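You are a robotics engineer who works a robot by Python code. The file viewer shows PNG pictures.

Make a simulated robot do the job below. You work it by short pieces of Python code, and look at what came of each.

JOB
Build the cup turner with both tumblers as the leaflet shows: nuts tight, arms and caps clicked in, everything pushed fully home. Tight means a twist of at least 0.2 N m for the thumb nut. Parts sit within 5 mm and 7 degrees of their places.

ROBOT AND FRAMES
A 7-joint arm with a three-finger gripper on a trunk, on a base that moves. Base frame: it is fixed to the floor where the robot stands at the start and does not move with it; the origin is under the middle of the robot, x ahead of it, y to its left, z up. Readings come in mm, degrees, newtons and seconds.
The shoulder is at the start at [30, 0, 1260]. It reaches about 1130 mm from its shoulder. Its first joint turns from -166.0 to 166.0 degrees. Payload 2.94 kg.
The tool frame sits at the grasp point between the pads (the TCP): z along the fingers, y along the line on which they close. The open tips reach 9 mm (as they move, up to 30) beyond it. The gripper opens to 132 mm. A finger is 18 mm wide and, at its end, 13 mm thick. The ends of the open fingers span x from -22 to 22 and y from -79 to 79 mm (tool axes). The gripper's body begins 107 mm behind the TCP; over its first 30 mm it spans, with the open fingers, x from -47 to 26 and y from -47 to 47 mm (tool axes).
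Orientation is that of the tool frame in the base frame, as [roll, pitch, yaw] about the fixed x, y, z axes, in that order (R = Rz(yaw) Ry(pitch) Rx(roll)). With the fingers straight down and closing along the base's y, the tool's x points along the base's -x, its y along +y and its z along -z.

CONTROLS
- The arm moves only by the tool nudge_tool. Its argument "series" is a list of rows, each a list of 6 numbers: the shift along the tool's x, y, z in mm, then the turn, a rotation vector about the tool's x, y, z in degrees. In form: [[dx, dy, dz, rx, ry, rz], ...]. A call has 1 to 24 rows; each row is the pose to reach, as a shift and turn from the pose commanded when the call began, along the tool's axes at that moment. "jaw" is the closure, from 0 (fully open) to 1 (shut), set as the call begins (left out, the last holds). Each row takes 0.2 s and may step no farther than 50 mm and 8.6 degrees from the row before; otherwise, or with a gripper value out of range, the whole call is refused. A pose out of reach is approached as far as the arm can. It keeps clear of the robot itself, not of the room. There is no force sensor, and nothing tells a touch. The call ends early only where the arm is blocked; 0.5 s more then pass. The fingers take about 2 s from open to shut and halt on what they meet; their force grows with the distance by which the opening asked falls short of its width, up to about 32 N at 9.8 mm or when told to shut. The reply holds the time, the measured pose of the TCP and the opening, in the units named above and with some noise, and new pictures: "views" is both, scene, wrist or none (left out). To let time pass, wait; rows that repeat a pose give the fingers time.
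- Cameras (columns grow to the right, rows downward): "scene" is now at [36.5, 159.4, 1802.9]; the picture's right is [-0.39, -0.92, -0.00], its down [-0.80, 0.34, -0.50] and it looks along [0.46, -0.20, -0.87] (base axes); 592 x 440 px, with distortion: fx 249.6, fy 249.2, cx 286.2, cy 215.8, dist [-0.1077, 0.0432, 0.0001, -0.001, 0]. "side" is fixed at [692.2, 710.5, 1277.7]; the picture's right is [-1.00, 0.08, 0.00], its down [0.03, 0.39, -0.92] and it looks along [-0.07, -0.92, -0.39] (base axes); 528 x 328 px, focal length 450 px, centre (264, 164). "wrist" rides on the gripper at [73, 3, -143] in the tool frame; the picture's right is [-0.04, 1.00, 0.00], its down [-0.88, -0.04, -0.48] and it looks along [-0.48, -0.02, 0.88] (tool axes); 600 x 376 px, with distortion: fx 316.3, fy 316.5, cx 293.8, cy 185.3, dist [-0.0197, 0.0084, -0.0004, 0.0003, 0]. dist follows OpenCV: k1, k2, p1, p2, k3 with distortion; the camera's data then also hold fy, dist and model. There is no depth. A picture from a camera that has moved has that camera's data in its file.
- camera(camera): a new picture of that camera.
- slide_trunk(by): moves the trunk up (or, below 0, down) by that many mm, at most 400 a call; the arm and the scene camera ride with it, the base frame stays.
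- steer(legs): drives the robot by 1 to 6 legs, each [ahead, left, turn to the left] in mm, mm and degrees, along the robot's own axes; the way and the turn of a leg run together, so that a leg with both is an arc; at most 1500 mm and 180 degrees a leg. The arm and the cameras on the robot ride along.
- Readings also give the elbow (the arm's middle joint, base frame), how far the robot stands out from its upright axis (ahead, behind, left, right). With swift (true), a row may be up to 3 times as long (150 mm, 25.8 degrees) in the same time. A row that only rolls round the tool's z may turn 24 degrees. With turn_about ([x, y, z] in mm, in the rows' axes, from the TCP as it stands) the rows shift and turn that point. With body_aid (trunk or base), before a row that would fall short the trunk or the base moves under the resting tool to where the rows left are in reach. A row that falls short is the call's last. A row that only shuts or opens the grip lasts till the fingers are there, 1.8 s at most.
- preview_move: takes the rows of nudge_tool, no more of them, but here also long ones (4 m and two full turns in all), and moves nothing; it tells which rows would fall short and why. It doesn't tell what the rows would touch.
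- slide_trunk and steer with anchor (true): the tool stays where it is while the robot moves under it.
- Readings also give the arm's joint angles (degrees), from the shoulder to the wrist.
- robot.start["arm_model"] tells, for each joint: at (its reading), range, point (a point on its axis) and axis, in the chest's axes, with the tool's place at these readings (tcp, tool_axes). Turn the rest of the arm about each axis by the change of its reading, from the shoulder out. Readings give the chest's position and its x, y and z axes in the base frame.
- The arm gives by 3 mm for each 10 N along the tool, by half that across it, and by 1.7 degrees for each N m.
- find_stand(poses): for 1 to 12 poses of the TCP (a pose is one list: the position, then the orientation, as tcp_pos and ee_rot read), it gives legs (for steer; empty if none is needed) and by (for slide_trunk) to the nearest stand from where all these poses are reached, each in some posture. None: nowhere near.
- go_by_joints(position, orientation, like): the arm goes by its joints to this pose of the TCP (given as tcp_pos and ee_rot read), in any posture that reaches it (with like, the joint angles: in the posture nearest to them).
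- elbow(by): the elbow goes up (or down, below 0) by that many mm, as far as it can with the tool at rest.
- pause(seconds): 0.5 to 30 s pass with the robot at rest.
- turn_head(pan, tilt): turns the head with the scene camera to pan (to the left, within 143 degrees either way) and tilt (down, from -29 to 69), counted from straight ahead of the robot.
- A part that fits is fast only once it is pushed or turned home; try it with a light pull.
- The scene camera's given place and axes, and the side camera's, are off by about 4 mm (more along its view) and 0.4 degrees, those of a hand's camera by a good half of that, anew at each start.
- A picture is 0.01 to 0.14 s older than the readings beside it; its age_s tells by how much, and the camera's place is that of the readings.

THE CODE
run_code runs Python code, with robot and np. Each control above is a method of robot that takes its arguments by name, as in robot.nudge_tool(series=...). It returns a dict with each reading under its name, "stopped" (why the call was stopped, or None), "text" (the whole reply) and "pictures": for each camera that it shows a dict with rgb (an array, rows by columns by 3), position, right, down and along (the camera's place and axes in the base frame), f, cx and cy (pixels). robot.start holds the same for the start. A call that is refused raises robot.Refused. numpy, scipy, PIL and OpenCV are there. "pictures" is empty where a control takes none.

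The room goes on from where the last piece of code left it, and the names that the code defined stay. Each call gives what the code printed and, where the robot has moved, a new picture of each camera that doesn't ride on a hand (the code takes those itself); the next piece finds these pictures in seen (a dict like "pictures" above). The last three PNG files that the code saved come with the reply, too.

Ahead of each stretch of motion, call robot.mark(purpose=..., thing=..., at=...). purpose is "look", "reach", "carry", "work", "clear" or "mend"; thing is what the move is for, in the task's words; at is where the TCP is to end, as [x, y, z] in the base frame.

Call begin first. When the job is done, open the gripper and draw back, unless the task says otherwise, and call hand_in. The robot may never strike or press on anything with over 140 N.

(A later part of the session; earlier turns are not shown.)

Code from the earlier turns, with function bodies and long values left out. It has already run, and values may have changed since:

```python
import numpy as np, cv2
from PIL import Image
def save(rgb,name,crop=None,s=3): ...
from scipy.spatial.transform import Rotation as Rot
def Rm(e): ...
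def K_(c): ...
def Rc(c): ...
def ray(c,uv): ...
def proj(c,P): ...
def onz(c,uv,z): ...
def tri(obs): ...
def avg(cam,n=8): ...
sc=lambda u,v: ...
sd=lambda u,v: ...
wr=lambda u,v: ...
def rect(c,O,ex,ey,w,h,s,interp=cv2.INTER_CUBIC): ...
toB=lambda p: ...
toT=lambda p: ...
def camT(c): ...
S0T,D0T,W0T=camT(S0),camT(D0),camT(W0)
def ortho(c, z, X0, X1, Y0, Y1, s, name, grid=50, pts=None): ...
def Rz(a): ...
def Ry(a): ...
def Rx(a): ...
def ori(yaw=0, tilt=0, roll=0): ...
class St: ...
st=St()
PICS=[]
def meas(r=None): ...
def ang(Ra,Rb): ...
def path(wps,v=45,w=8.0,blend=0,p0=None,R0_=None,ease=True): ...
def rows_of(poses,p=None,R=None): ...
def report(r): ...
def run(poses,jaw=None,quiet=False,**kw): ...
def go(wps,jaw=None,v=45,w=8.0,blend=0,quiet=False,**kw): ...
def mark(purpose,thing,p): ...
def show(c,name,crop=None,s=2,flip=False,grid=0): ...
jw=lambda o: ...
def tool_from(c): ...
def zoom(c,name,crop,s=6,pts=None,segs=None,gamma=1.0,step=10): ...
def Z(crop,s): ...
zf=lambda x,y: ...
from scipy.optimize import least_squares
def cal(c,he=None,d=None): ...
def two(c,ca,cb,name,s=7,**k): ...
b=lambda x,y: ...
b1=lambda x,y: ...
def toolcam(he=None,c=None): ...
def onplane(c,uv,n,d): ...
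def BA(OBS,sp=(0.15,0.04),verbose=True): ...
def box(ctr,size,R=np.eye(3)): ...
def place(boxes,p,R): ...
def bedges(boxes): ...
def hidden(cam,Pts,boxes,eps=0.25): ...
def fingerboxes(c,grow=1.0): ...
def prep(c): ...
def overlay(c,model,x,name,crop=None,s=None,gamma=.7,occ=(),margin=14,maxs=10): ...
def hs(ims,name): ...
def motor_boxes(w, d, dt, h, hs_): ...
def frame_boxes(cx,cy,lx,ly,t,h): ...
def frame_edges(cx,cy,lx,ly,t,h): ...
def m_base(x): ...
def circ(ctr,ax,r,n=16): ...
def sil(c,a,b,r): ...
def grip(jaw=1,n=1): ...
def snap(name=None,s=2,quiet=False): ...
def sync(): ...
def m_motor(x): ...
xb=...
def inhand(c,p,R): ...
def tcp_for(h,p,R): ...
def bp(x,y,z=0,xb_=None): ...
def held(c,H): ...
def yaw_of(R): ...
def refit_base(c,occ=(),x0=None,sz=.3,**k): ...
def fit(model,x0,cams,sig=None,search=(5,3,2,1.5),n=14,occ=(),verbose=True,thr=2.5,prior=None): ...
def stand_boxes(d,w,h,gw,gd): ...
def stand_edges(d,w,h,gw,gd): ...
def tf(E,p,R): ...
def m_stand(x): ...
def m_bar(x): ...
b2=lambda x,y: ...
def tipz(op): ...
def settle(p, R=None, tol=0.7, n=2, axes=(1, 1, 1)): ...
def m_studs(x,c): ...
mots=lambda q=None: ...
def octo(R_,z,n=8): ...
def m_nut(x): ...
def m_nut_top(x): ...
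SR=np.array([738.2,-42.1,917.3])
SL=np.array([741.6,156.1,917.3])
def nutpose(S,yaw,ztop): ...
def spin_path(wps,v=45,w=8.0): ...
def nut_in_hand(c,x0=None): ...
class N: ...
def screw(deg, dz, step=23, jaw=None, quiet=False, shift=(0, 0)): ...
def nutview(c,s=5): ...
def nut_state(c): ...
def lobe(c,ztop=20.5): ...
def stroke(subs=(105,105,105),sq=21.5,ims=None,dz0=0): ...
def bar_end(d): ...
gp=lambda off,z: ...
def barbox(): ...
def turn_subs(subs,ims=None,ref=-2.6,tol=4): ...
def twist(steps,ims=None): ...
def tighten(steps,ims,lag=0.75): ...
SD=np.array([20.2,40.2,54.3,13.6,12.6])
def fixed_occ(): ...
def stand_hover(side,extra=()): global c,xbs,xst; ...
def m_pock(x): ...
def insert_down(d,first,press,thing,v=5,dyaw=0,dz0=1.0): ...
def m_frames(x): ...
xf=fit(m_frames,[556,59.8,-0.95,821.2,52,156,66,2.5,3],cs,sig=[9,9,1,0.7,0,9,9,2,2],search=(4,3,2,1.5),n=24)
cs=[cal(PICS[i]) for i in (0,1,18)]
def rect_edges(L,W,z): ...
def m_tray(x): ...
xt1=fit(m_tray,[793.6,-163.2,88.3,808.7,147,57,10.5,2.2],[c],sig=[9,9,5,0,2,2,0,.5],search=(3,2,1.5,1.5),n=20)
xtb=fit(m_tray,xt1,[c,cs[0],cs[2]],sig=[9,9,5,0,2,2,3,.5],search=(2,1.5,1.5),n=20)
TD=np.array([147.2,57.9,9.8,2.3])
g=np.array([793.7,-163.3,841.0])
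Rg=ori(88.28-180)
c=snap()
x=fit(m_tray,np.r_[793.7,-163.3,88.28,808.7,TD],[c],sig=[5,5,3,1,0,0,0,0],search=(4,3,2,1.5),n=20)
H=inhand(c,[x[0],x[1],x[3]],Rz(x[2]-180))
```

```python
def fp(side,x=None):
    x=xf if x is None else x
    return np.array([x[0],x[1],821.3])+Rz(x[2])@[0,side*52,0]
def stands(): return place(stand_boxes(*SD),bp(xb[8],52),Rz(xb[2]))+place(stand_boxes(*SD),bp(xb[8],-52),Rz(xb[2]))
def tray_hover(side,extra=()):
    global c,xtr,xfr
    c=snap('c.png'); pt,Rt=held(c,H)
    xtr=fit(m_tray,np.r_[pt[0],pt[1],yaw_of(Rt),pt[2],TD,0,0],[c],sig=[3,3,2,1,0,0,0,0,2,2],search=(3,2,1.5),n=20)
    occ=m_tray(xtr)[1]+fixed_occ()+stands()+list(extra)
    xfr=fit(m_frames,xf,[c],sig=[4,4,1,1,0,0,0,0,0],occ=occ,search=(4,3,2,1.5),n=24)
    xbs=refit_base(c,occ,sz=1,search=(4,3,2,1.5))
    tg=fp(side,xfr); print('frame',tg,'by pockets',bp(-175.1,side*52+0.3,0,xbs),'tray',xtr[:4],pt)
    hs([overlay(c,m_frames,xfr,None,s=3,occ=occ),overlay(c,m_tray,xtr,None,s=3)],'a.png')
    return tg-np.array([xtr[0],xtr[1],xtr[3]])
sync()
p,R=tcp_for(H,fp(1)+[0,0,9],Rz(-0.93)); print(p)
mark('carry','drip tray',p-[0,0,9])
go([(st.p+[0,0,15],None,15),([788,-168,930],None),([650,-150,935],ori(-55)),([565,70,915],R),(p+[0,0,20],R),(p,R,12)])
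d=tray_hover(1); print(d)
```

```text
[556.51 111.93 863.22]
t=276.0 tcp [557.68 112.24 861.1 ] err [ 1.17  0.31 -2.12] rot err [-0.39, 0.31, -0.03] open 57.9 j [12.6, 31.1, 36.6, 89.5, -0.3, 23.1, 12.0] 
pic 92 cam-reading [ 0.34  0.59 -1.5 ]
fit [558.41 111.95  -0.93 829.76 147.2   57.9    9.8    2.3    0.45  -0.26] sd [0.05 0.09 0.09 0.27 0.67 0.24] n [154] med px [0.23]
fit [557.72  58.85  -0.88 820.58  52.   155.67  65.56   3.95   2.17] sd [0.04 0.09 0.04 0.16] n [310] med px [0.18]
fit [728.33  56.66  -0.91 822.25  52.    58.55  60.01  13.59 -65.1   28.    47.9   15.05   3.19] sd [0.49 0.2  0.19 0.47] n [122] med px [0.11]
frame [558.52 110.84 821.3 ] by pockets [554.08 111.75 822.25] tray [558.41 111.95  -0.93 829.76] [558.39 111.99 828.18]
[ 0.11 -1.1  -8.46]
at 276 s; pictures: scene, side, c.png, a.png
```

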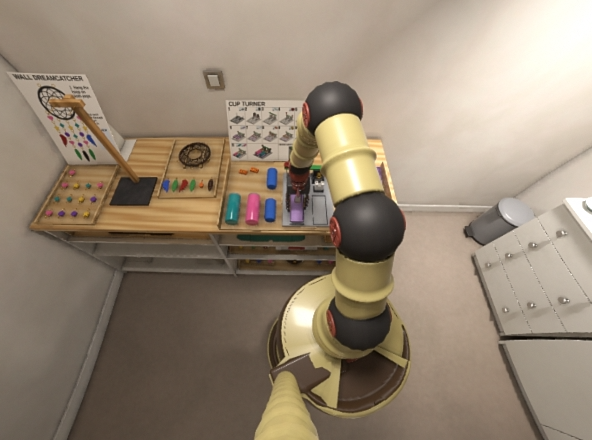

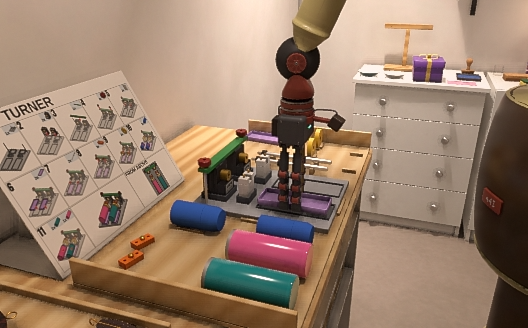

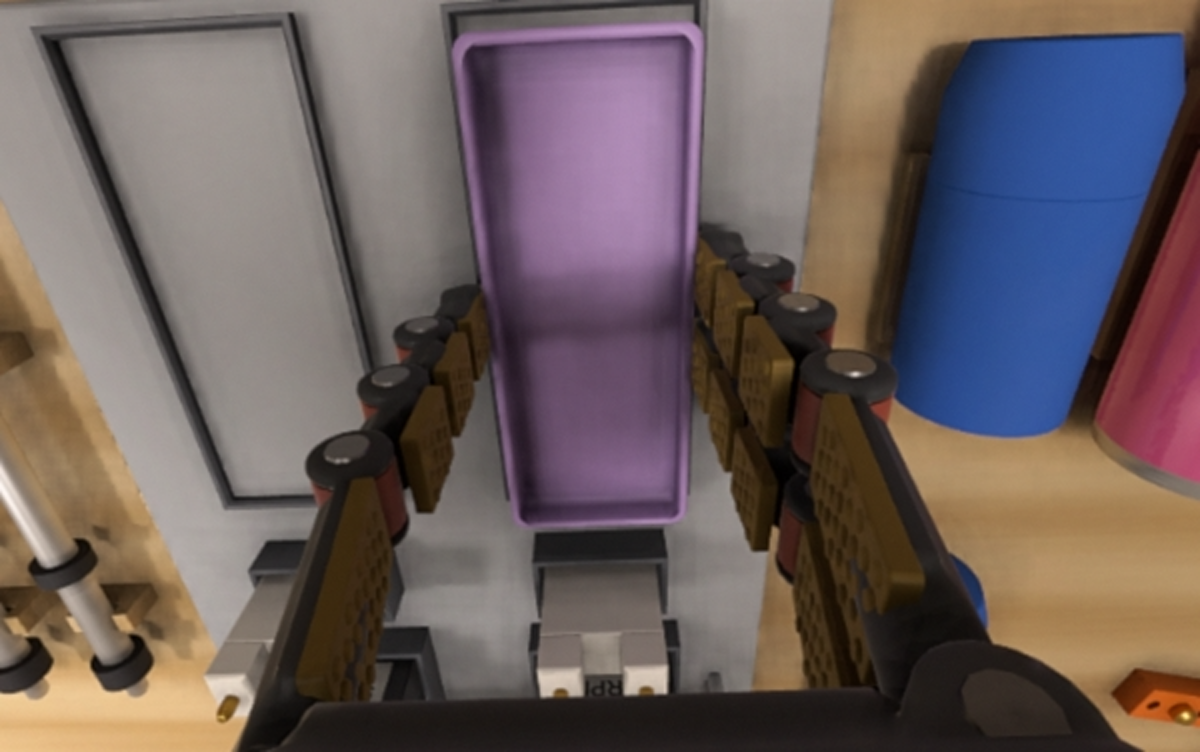

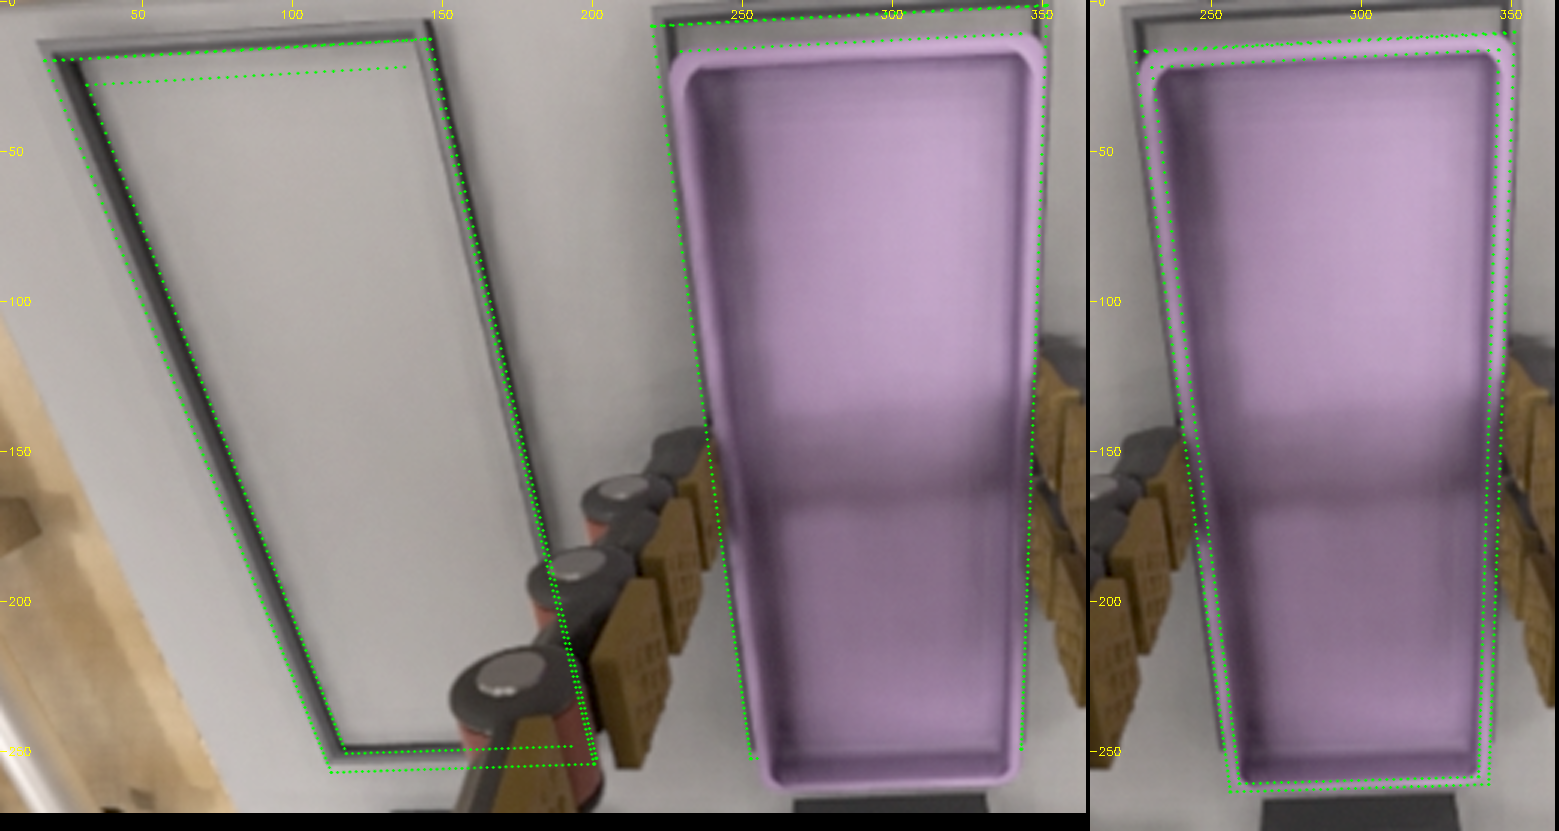

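```python
occ=m_tray(xtr)[1]+fixed_occ()+stands()
xf[7:9]=[3.2,3.0]; xf[3]=821.5
xfr=fit(m_frames,np.r_[554.5,59.3,xf[2:]],[c],sig=[4,4,1,1,0,1,1,0.5,1],occ=occ,search=(2,1.5,1.5),n=24)
print(fp(1,xfr))
overlay(c,m_frames,xfr,'a.png',crop=(0,0,370,275),s=4,occ=occ)
```

```text
fit [554.47  58.96  -0.9  819.4   52.   155.69  65.85   3.22   3.22] sd [0.47 0.1  0.05 0.25 0.93 0.15 0.08 0.23] n [262] med px [0.14]
[555.29 110.95 821.3 ]
at 276 s; pictures: a.png
```

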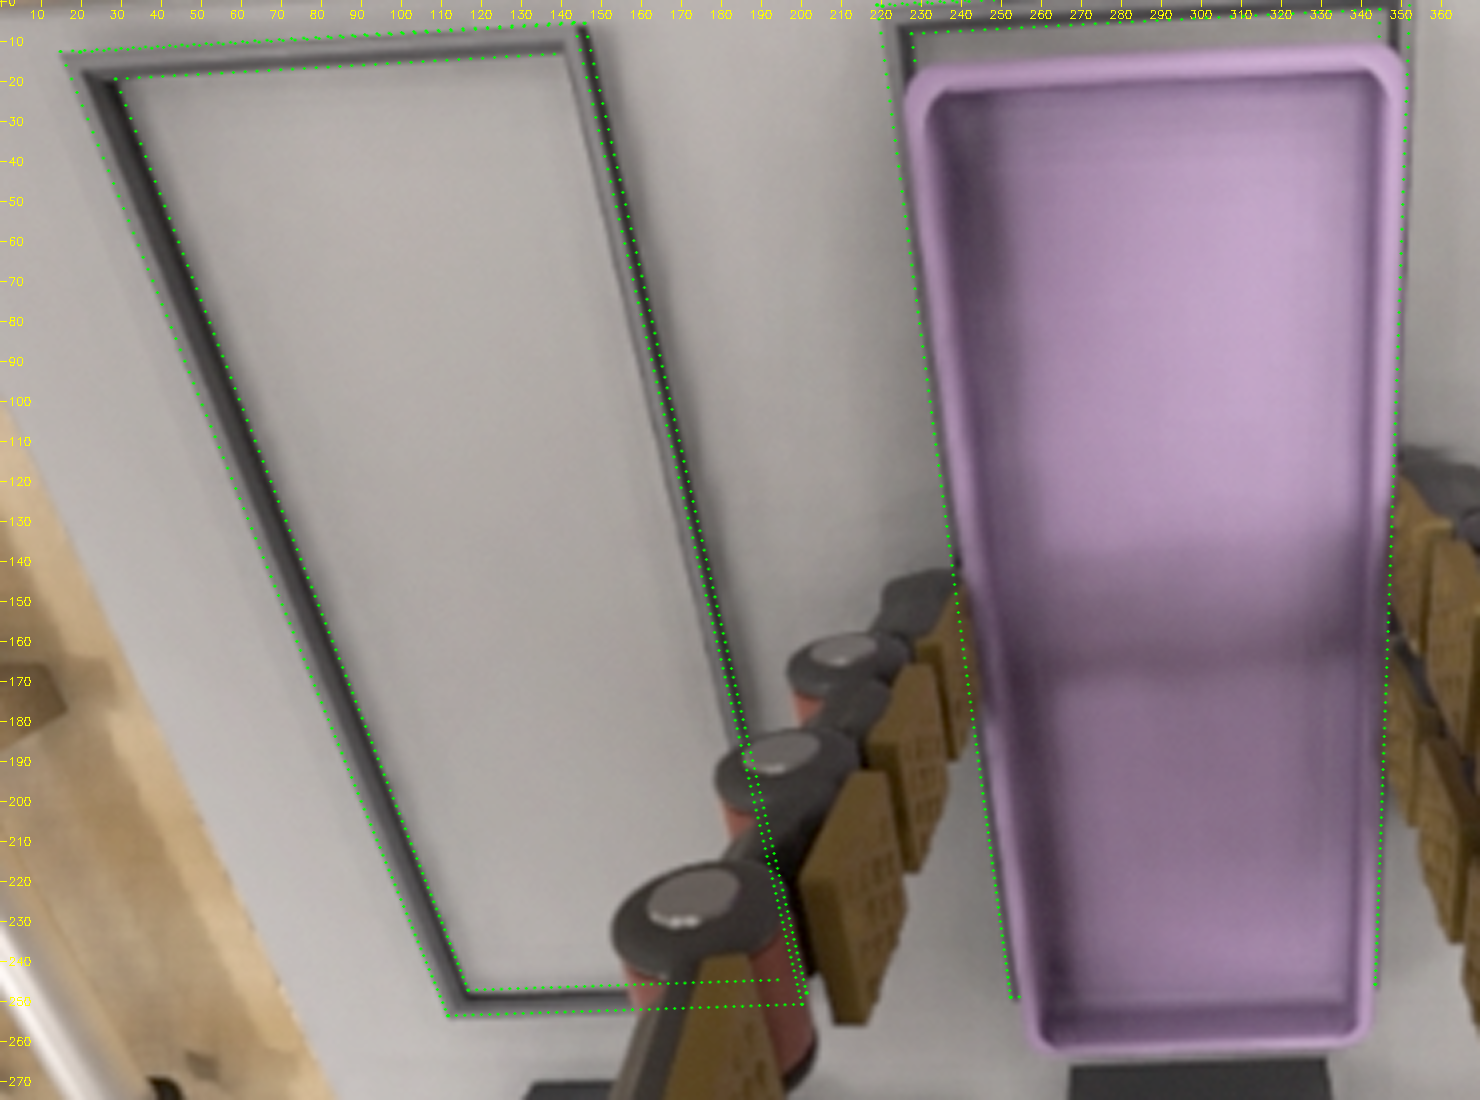

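```python
xf=np.r_[555.3,59.4,-0.92,821,52,155.7,65.8,3.2,3.2]
sync(); tg=st.p+[-3.1,-1.0,-3]
go([(tg,None)],v=3)
settle(tg,tol=0.8,n=1,axes=(1,1,0))
go([(st.p+[0,0,-8],None)],v=3)
c=snap('c.png'); pt,Rt=held(c,H)
xtr=fit(m_tray,np.r_[pt[0],pt[1],yaw_of(Rt),pt[2],TD,0,0],[c],sig=[3,3,2,1,0,0,0,0,2,2],search=(3,2,1.5),n=20)
occ=m_tray(xtr)[1]+fixed_occ()+stands()
xfr=fit(m_frames,xfr,[c],sig=[4,4,1,1,0,0,0,0,0],occ=occ,search=(3,2,1.5),n=24); print(fp(1,xfr))
```

```text
t=276.7 tcp [554.57 112.64 859.  ] err [-0.01  1.4   0.9 ] rot err [-0.0, -0.1, -0.1] open 57.9 j [12.6, 31.1, 36.8, 89.7, -0.4, 22.6, 12.1] 
t=277.3 tcp [555.84 109.71 859.5 ] err [ 1.24 -0.14  1.4 ] rot err [-0.0, -0.1, 0.0] open 57.9 j [12.8, 31.0, 36.9, 89.8, -0.3, 22.4, 11.8] 
t=278.1 tcp [554.68 109.86 855.9 ] err [0.08 0.02 5.8 ] rot err [-0.11, -0.3, -0.1] open 57.9 j [12.7, 31.5, 37.0, 89.5, -0.3, 22.1, 11.9] 
pic 93 cam-reading [ 1.06  1.02 -0.15]
fit [555.07 109.53  -1.08 823.97 147.2   57.9    9.8    2.3   -0.29   0.77] sd [0.05 0.1  0.09 0.29 0.7  0.25] n [140] med px [0.23]
fit [555.27  59.2   -1.02 820.33  52.   155.69  65.85   3.22   3.22] sd [0.03 0.07 0.03 0.16] n [313] med px [0.21]
[556.2  111.19 821.3 ]
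at 278 s; pictures: scene, side, c.png
```

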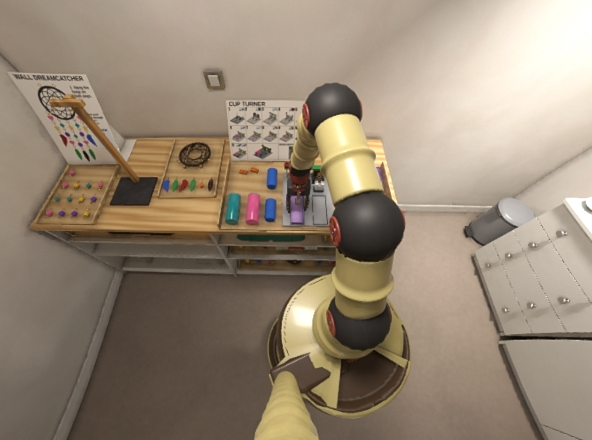

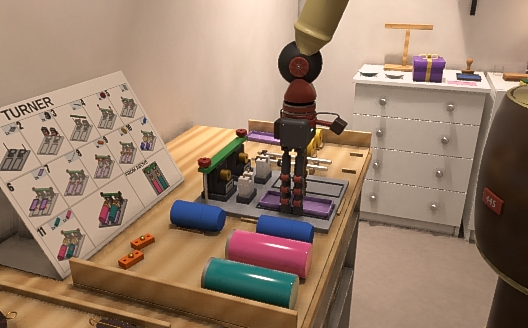

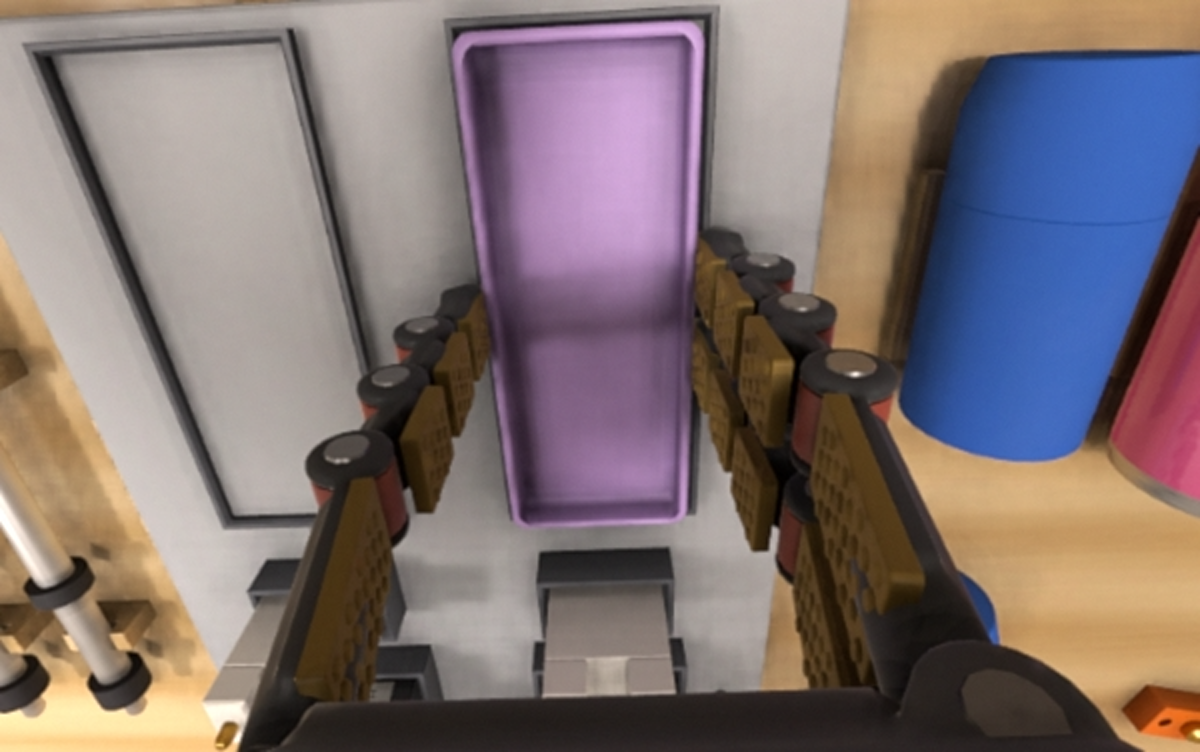

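```python
go([(st.p+[0.9,1.5,3],None)],v=2)
go([(st.p+[0,0,-3],None)],v=3)
def tray_check(side):
    global c,xtr,xfr
    c=snap('c.png'); pt,Rt=held(c,H)
    xtr=fit(m_tray,np.r_[pt[0],pt[1],yaw_of(Rt),pt[2],TD,0,0],[c],sig=[3,3,2,1,0,0,0,0,2,2],search=(3,2,1.5),n=20)
    occ=m_tray(xtr)[1]+fixed_occ()+stands()
    xfr=fit(m_frames,xfr,[c],sig=[4,4,1,1,0,0,0,0,0],occ=occ,search=(3,2,1.5),n=24); print('frame',fp(side,xfr)[:2],xfr[3],'tray',xtr[:4])
tray_check(1)
```

```text
t=278.8 tcp [554.9  111.37 855.6 ] err [-0.59  0.03  2.5 ] rot err [0.0, 0.1, -0.1] open 57.9 j [12.8, 31.6, 36.8, 89.3, -0.2, 22.6, 11.7] 
t=279.2 tcp [554.99 111.41 855.5 ] err [-0.5   0.07  5.4 ] rot err [0.1, -0.2, -0.2] open 57.9 j [12.7, 31.6, 36.9, 89.3, -0.4, 22.5, 12.0] 
pic 94 cam-reading [ 2.86 -0.98 -0.42]
fit [555.49 111.14  -1.21 823.46 147.2   57.9    9.8    2.3   -0.14   0.93] sd [0.06 0.1  0.09 0.3  0.71 0.25] n [141] med px [0.27]
fit [556.15  60.51  -1.11 821.04  52.   155.69  65.85   3.22   3.22] sd [0.04 0.09 0.03 0.15] n [255] med px [0.18]
frame [557.16 112.5 ] 821.0444984608114 tray [555.49 111.14  -1.21 823.46]
at 279 s; pictures: scene, side, c.png
```

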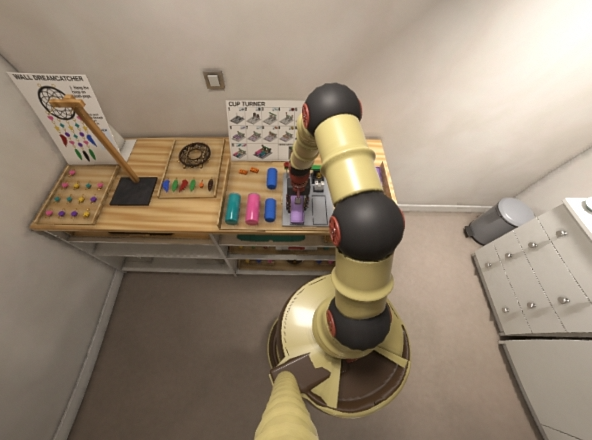

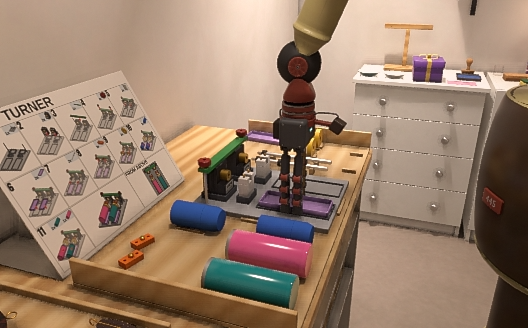

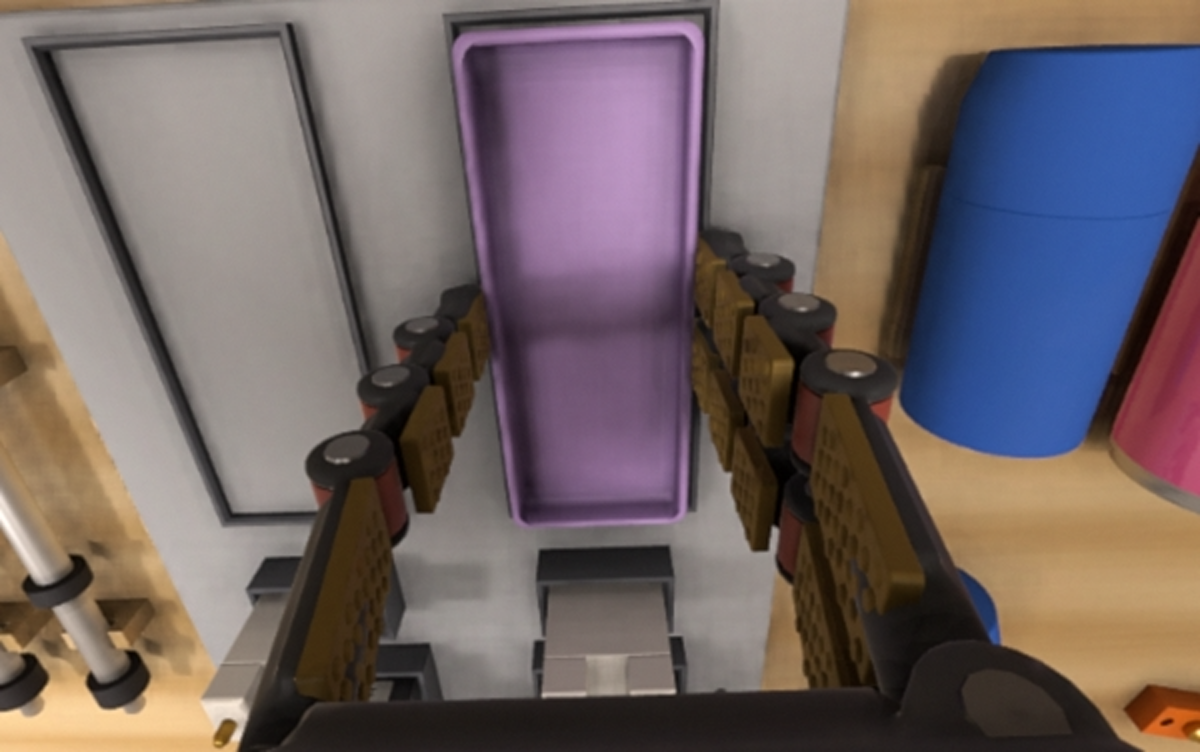

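```python
occ=m_tray(xtr)[1]+fixed_occ()+stands()
a_=overlay(c,m_frames,xfr,None,crop=(215,0,365,50),s=9,occ=occ)
b_=zoom(c,None,(215,0,365,50),9,gamma=.7)
e_=zoom(cal(PICS[93]),None,(215,0,365,50),9,gamma=.7)
Image.fromarray(np.vstack([a_,b_,e_])).save('a.png')
overlay(c,m_frames,xfr,'b.png',crop=(95,225,365,285),s=5,occ=occ)
zoom(avg('side',3),'c.png',(255,180,345,230),14,gamma=.7)
```

```text
at 279 s; pictures: a.png, b.png, c.png
```

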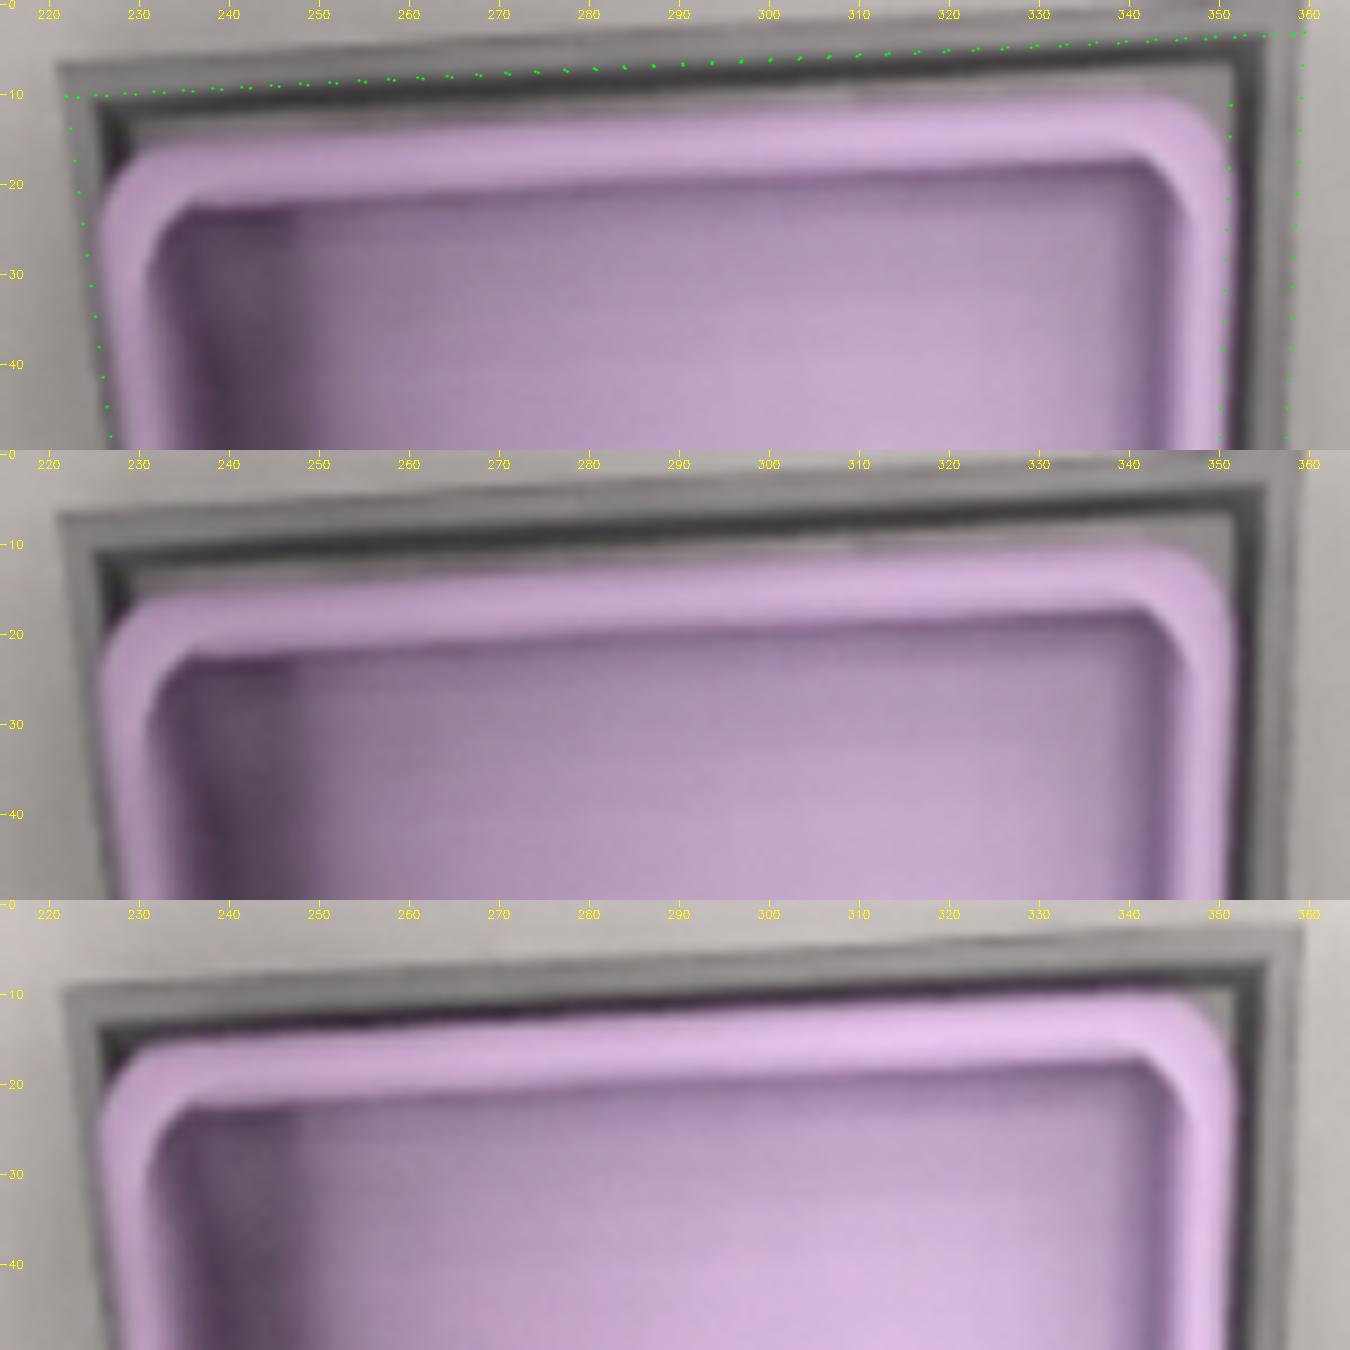

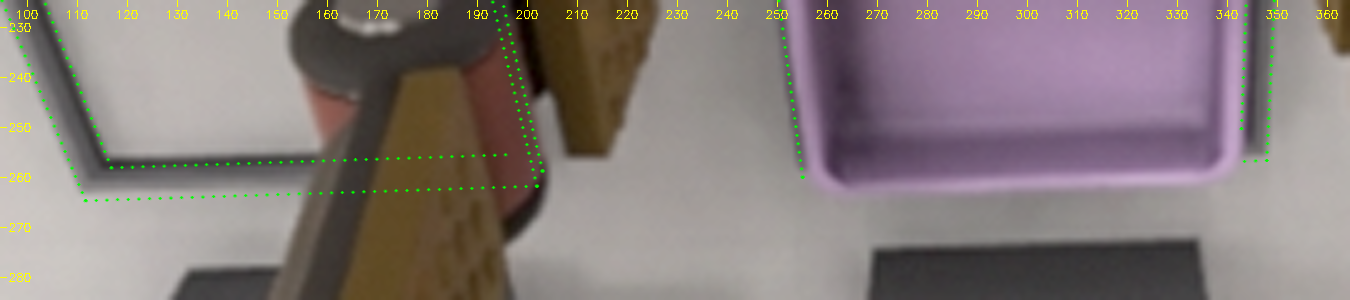

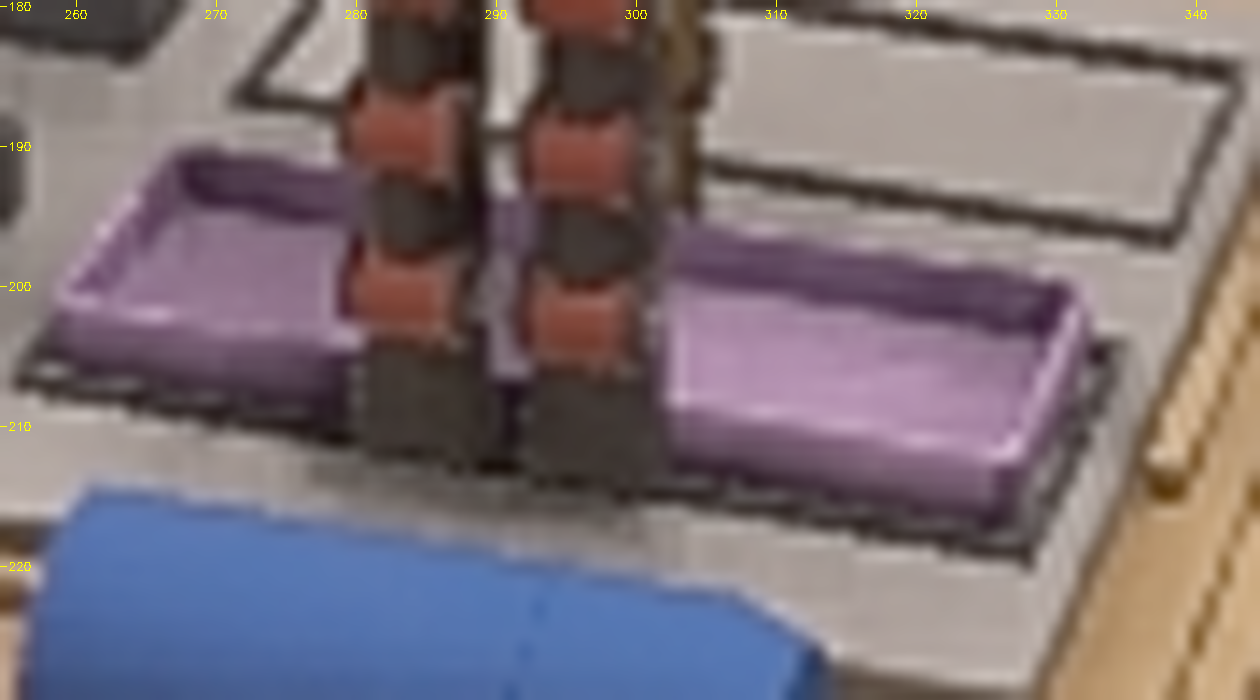

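```python
go([(st.p+[0,0.6,4.5],None),(st.p+[0,1.6,4.5],None),(st.p+[0,1.6,1],None)],v=4)
xfr[:2]=[554.4,60.3]
tray_check(1)
occ=m_tray(xtr)[1]+fixed_occ()+stands()
overlay(c,m_frames,xfr,'a.png',crop=(215,0,365,50),s=9,occ=occ)
```

```text
t=280.2 tcp [555.36 112.33 856.6 ] err [-0.14 -0.61  5.5 ] rot err [0.29, -0.4, 0.1] open 57.9 j [12.6, 31.6, 36.9, 89.3, 0.0, 22.2, 11.7] 
pic 95 cam-reading [ 0.56  0.65 -0.83]
fit [556.05 112.11  -0.91 824.27 147.2   57.9    9.8    2.3   -0.     0.55] sd [0.05 0.1  0.09 0.28 0.7  0.23] n [141] med px [0.2]
fit [554.43  59.92  -0.83 821.63  52.   155.69  65.85   3.22   3.22] sd [0.04 0.1  0.04 0.16] n [307] med px [0.2]
frame [555.18 111.92] 821.6291506083426 tray [556.05 112.11  -0.91 824.27]
at 280 s; pictures: scene, side, c.png, a.png
```

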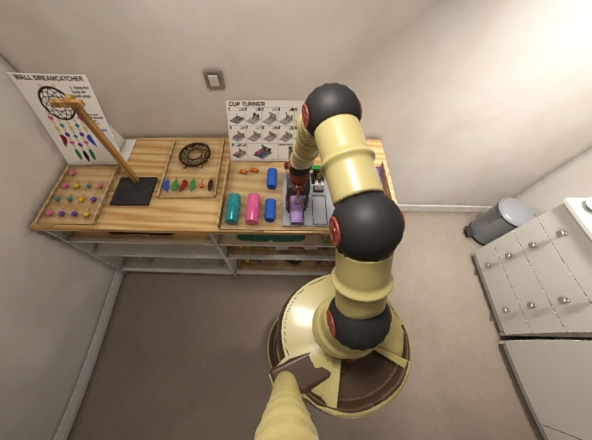

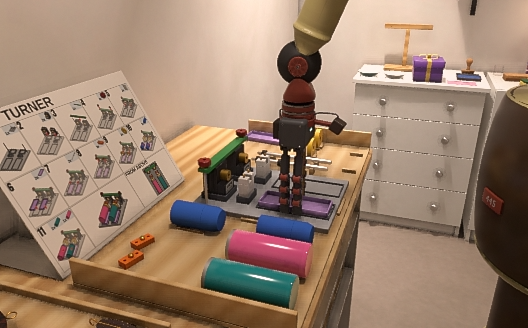

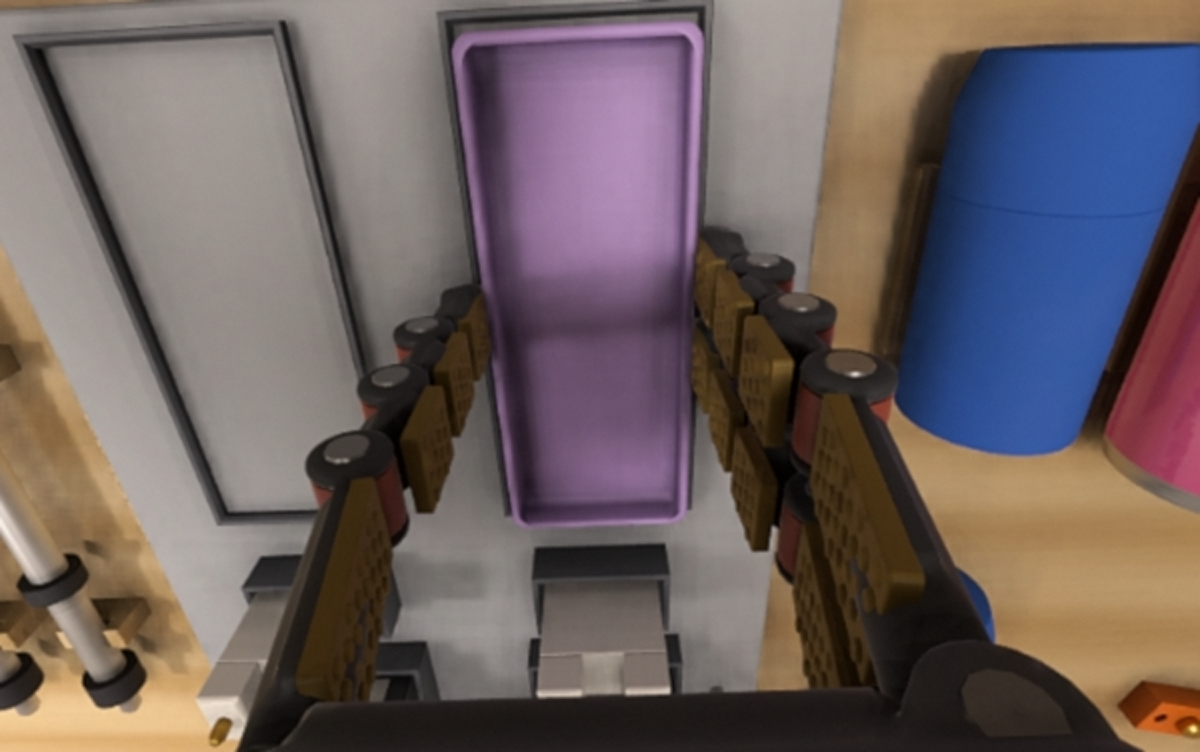

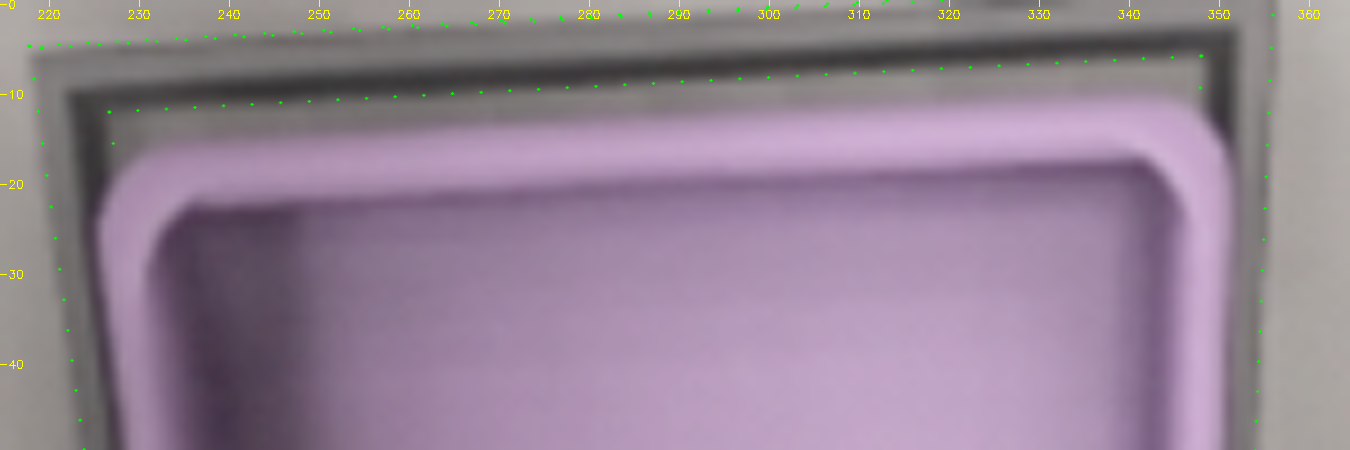

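```python
mark('clear','drip tray',st.p+[0,0,60])
go([(st.p+[-0.5,0,5.5],None)],v=3,quiet=True)
grip(jw(70))
tray_check(1)
x=fit(m_tray,xtr,[c],sig=[3,3,2,5,0,0,0,0,2,2],search=(4,3,2,1.5),n=20)
hs([overlay(c,m_tray,x,None,s=3)],'a.png')
zoom(avg('side',3),'b.png',(250,180,345,230),12,gamma=.7)
```

```text
t=282.0 tcp [556.3  113.17 858.8 ] err [1.31 0.23 2.2 ] rot err [0.4, -0.11, -0.1] open 70.2 j [12.7, 31.3, 36.8, 89.5, 0.7, 22.5, 11.0] 
pic 96 cam-reading [-0.09  0.2  -0.68]
fit [556.98 112.36  -0.96 824.83 147.2   57.9    9.8    2.3    0.45  -0.55] sd [0.06 0.08 0.09 0.27 0.61 0.24] n [173] med px [0.2]
fit [555.02  59.74  -0.99 822.08  52.   155.69  65.85   3.22   3.22] sd [0.04 0.09 0.04 0.15] n [315] med px [0.19]
frame [555.92 111.73] 822.076332806403 tray [556.98 112.36  -0.96 824.83]
fit [556.81 112.33  -0.98 823.78 147.2   57.9    9.8    2.3    0.17   0.75] sd [0.05 0.09 0.09 0.28 0.7  0.24] n [157] med px [0.2]
at 282 s; pictures: scene, side, c.png, a.png, b.png
```

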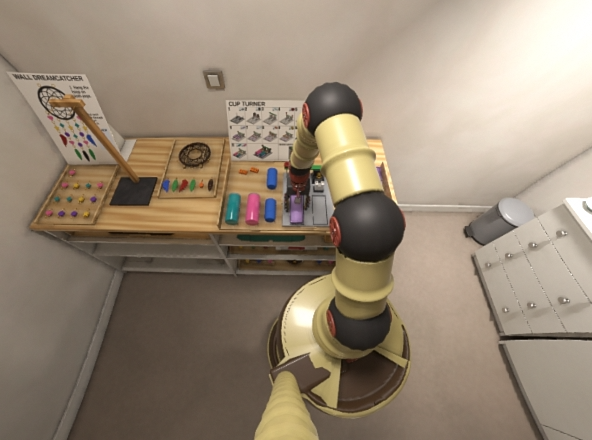

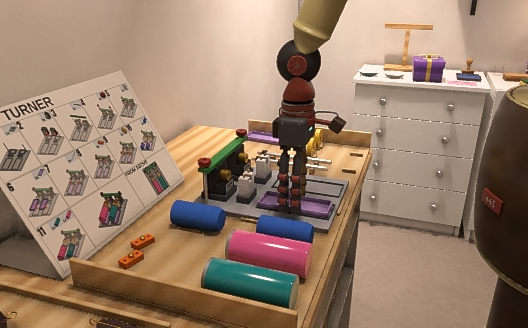

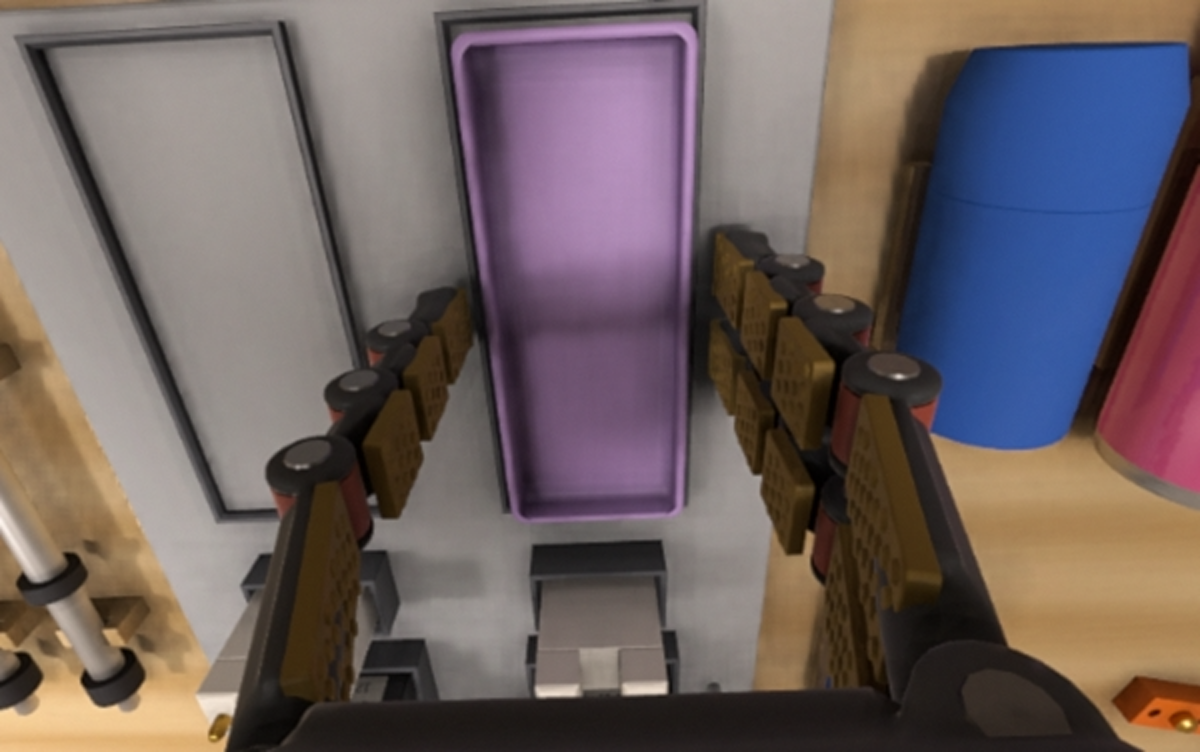

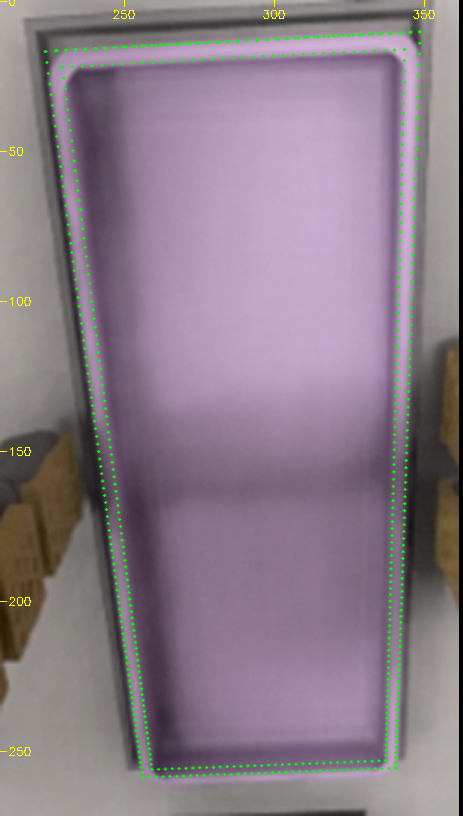

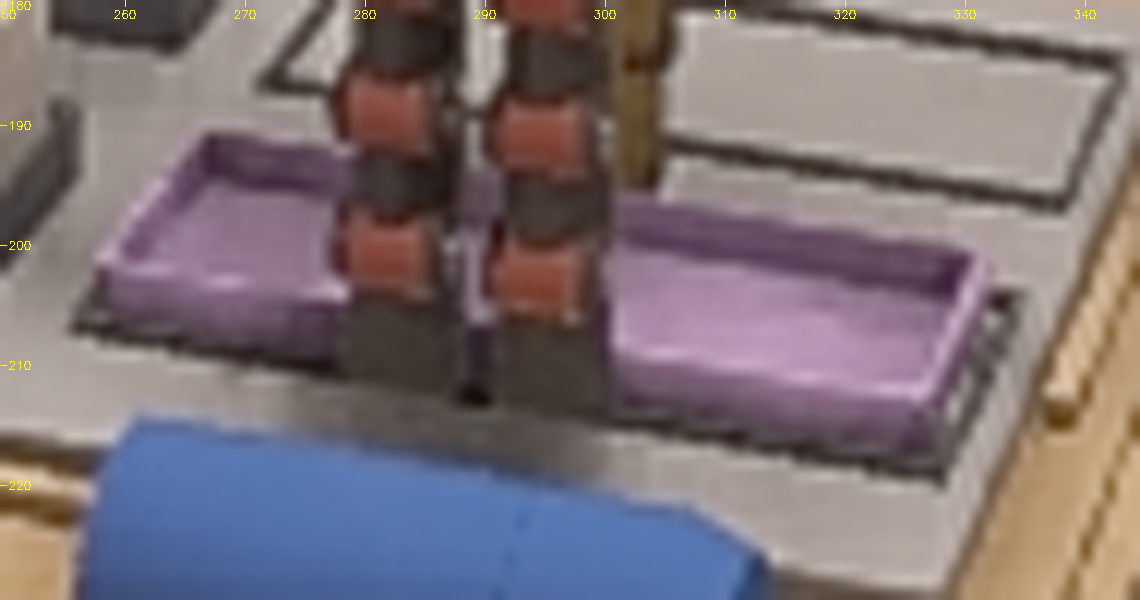

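```python
def camadj(c,q):
    o=dict(c); Rr=Rot.from_rotvec(np.radians(q[3:])).as_matrix(); o['position']=c['position']+q[:3]
    o['right'],o['down'],o['along']=Rc(c)@Rr.T; return o
zs=Z((100,120),5)
pts3=[(zs(523,208),SL),(zs(706,60),SR+[0,-0.5,0]),(zs(781,438),fp(1,xf)+Rz(xf[2])@[77.8,32.9,1.5]),(zs(1146,501),fp(1,xf)+Rz(xf[2])@[-77.8,32.9,1.5]),(zs(1222,322),fp(-1,xf)+Rz(xf[2])@[-77.8,-32.9,3]),(zs(902,277),fp(-1,xf)+Rz(xf[2])@[77.8,-32.9,3]),
 (zs(982,150),[638.3,-204.2,822.4]),(zs(287,500),[809.0,244.8,815]),(zs(486,298),[820.5,46,815]),(zs(122,702),[785,388.7,821.3])]
s=least_squares(lambda q:np.r_[q[:3]/4,q[3:]/.4,((proj(camadj(D0T,q),[b for a,b in pts3])-np.array([a for a,b in pts3]))/.5).ravel()],np.zeros(6))
SQ=s.x; print(SQ,(s.fun[6:]*.5).round(1))
def side(n=3): return camadj(camT(avg('side',n)),SQ)
dS=side()
x=fit(m_tray,np.r_[556,111.7,-0.95,821.5,TD,0,0],[dS],sig=[2,0.5,0.3,3,0,0,0,0,0.5,2],search=(2,1.5),n=20,occ=fingerboxes(c,3))
xq=fit(m_frames,xf,[dS],sig=[2,0.5,0.3,3,0,0,0,0,0],search=(2,1.5),n=20,occ=fingerboxes(c,3)+m_tray(x)[1])
im=zoom(dS,None,(250,185,340,225),15,gamma=.7,segs=m_tray(np.r_[556,111.5,-0.95,821.2,TD])[0][4:8]); Image.fromarray(im).save('a.png')
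```

```text
[-0.96 -3.22 -0.72  0.09  0.19 -0.09] [-0.3  0.1 -0.1 -0.1 -0.4 -0.1  0.   0.1  0.3  0.2  0.1 -0.3  0.3  0.1 -0.1  0.4 -0.6  0.3  0.6 -0.5]
fit [556.78 111.69  -0.93 823.95 147.2   57.9    9.8    2.3   -0.17   0.4 ] sd [0.51 0.5  0.29 0.45 0.41 0.42] n [121] med px [0.4]
fit [555.64  59.42  -0.95 821.67  52.   155.7   65.8    3.2    3.2 ] sd [0.34 0.49 0.22 0.39] n [276] med px [0.2]
at 282 s; pictures: a.png
```

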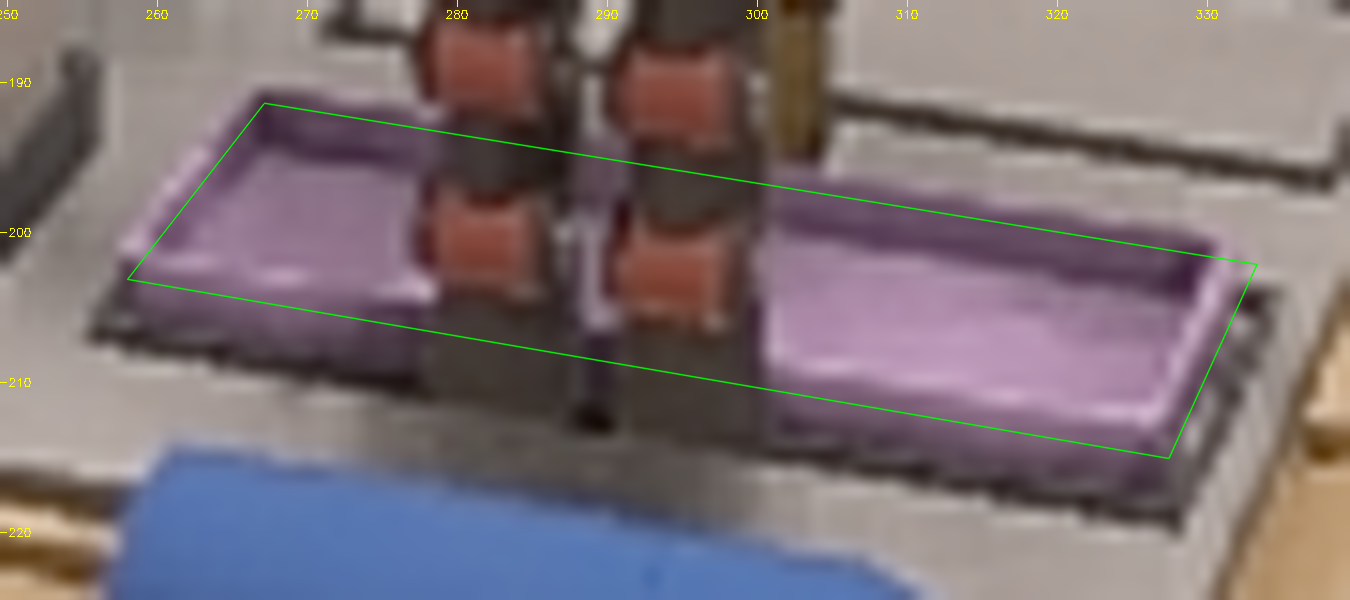

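```python
c90=cal(PICS[90])
print([onz(c90,wr(*q),819) for q in [(687,513),(672,613),(352,600)]])
xt2=fit(m_tray,np.r_[745,-287,-6.5,809.3,TD],[c90,cal(PICS[0])],sig=[9,9,5,1,0,0,0,0],search=(4,3,2,1.5),n=20)
Rg=ori(xt2[2]); g=np.array([xt2[0],xt2[1],0])+Rz(xt2[2])@[0,TD[1]/2-1.15,0]; print(g)
sync()
go([(st.p+[0,0,30],None,30)],quiet=True)
mark('reach','drip tray',[g[0],g[1],839])
go([([580,50,930],None),([700,-200,930],Rg),([g[0],g[1],905],Rg),([g[0],g[1],875],Rg,25)],jaw=jw(16))
c=snap('c.png')
xt2=fit(m_tray,xt2,[c],sig=[9,9,5,1,0,0,0,0],search=(4,3,2,1.5),n=20)
overlay(c,m_tray,xt2,'a.png',s=3)
```

```text
[array([ 821.88, -274.57,  819.  ]), array([ 815.51, -334.37,  819.  ]), array([ 669.75, -315.61,  819.  ])]
fit [ 746.68 -292.22   -6.61  806.01  147.2    57.9     9.8     2.3 ] sd [0.15 0.16 0.24 0.23] n [95, 169] med px [0.53, 0.3]
[ 749.88 -264.6     0.  ]
t=287.2 tcp [ 749.11 -263.48  875.1 ] err [-0.76  1.12  0.1 ] rot err [-0.21, -0.08, 0.01] open 15.9 j [44.2, 59.6, 18.1, 51.9, -0.1, 49.8, -14.1] 
pic 97 cam-reading [ 0.44 -0.33 -1.16]
fit [ 747.88 -293.85   -6.81  808.02  147.2    57.9     9.8     2.3 ] sd [0.06 0.08 0.11 0.35] n [154] med px [0.24]
at 287 s; pictures: scene, side, c.png, a.png
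```

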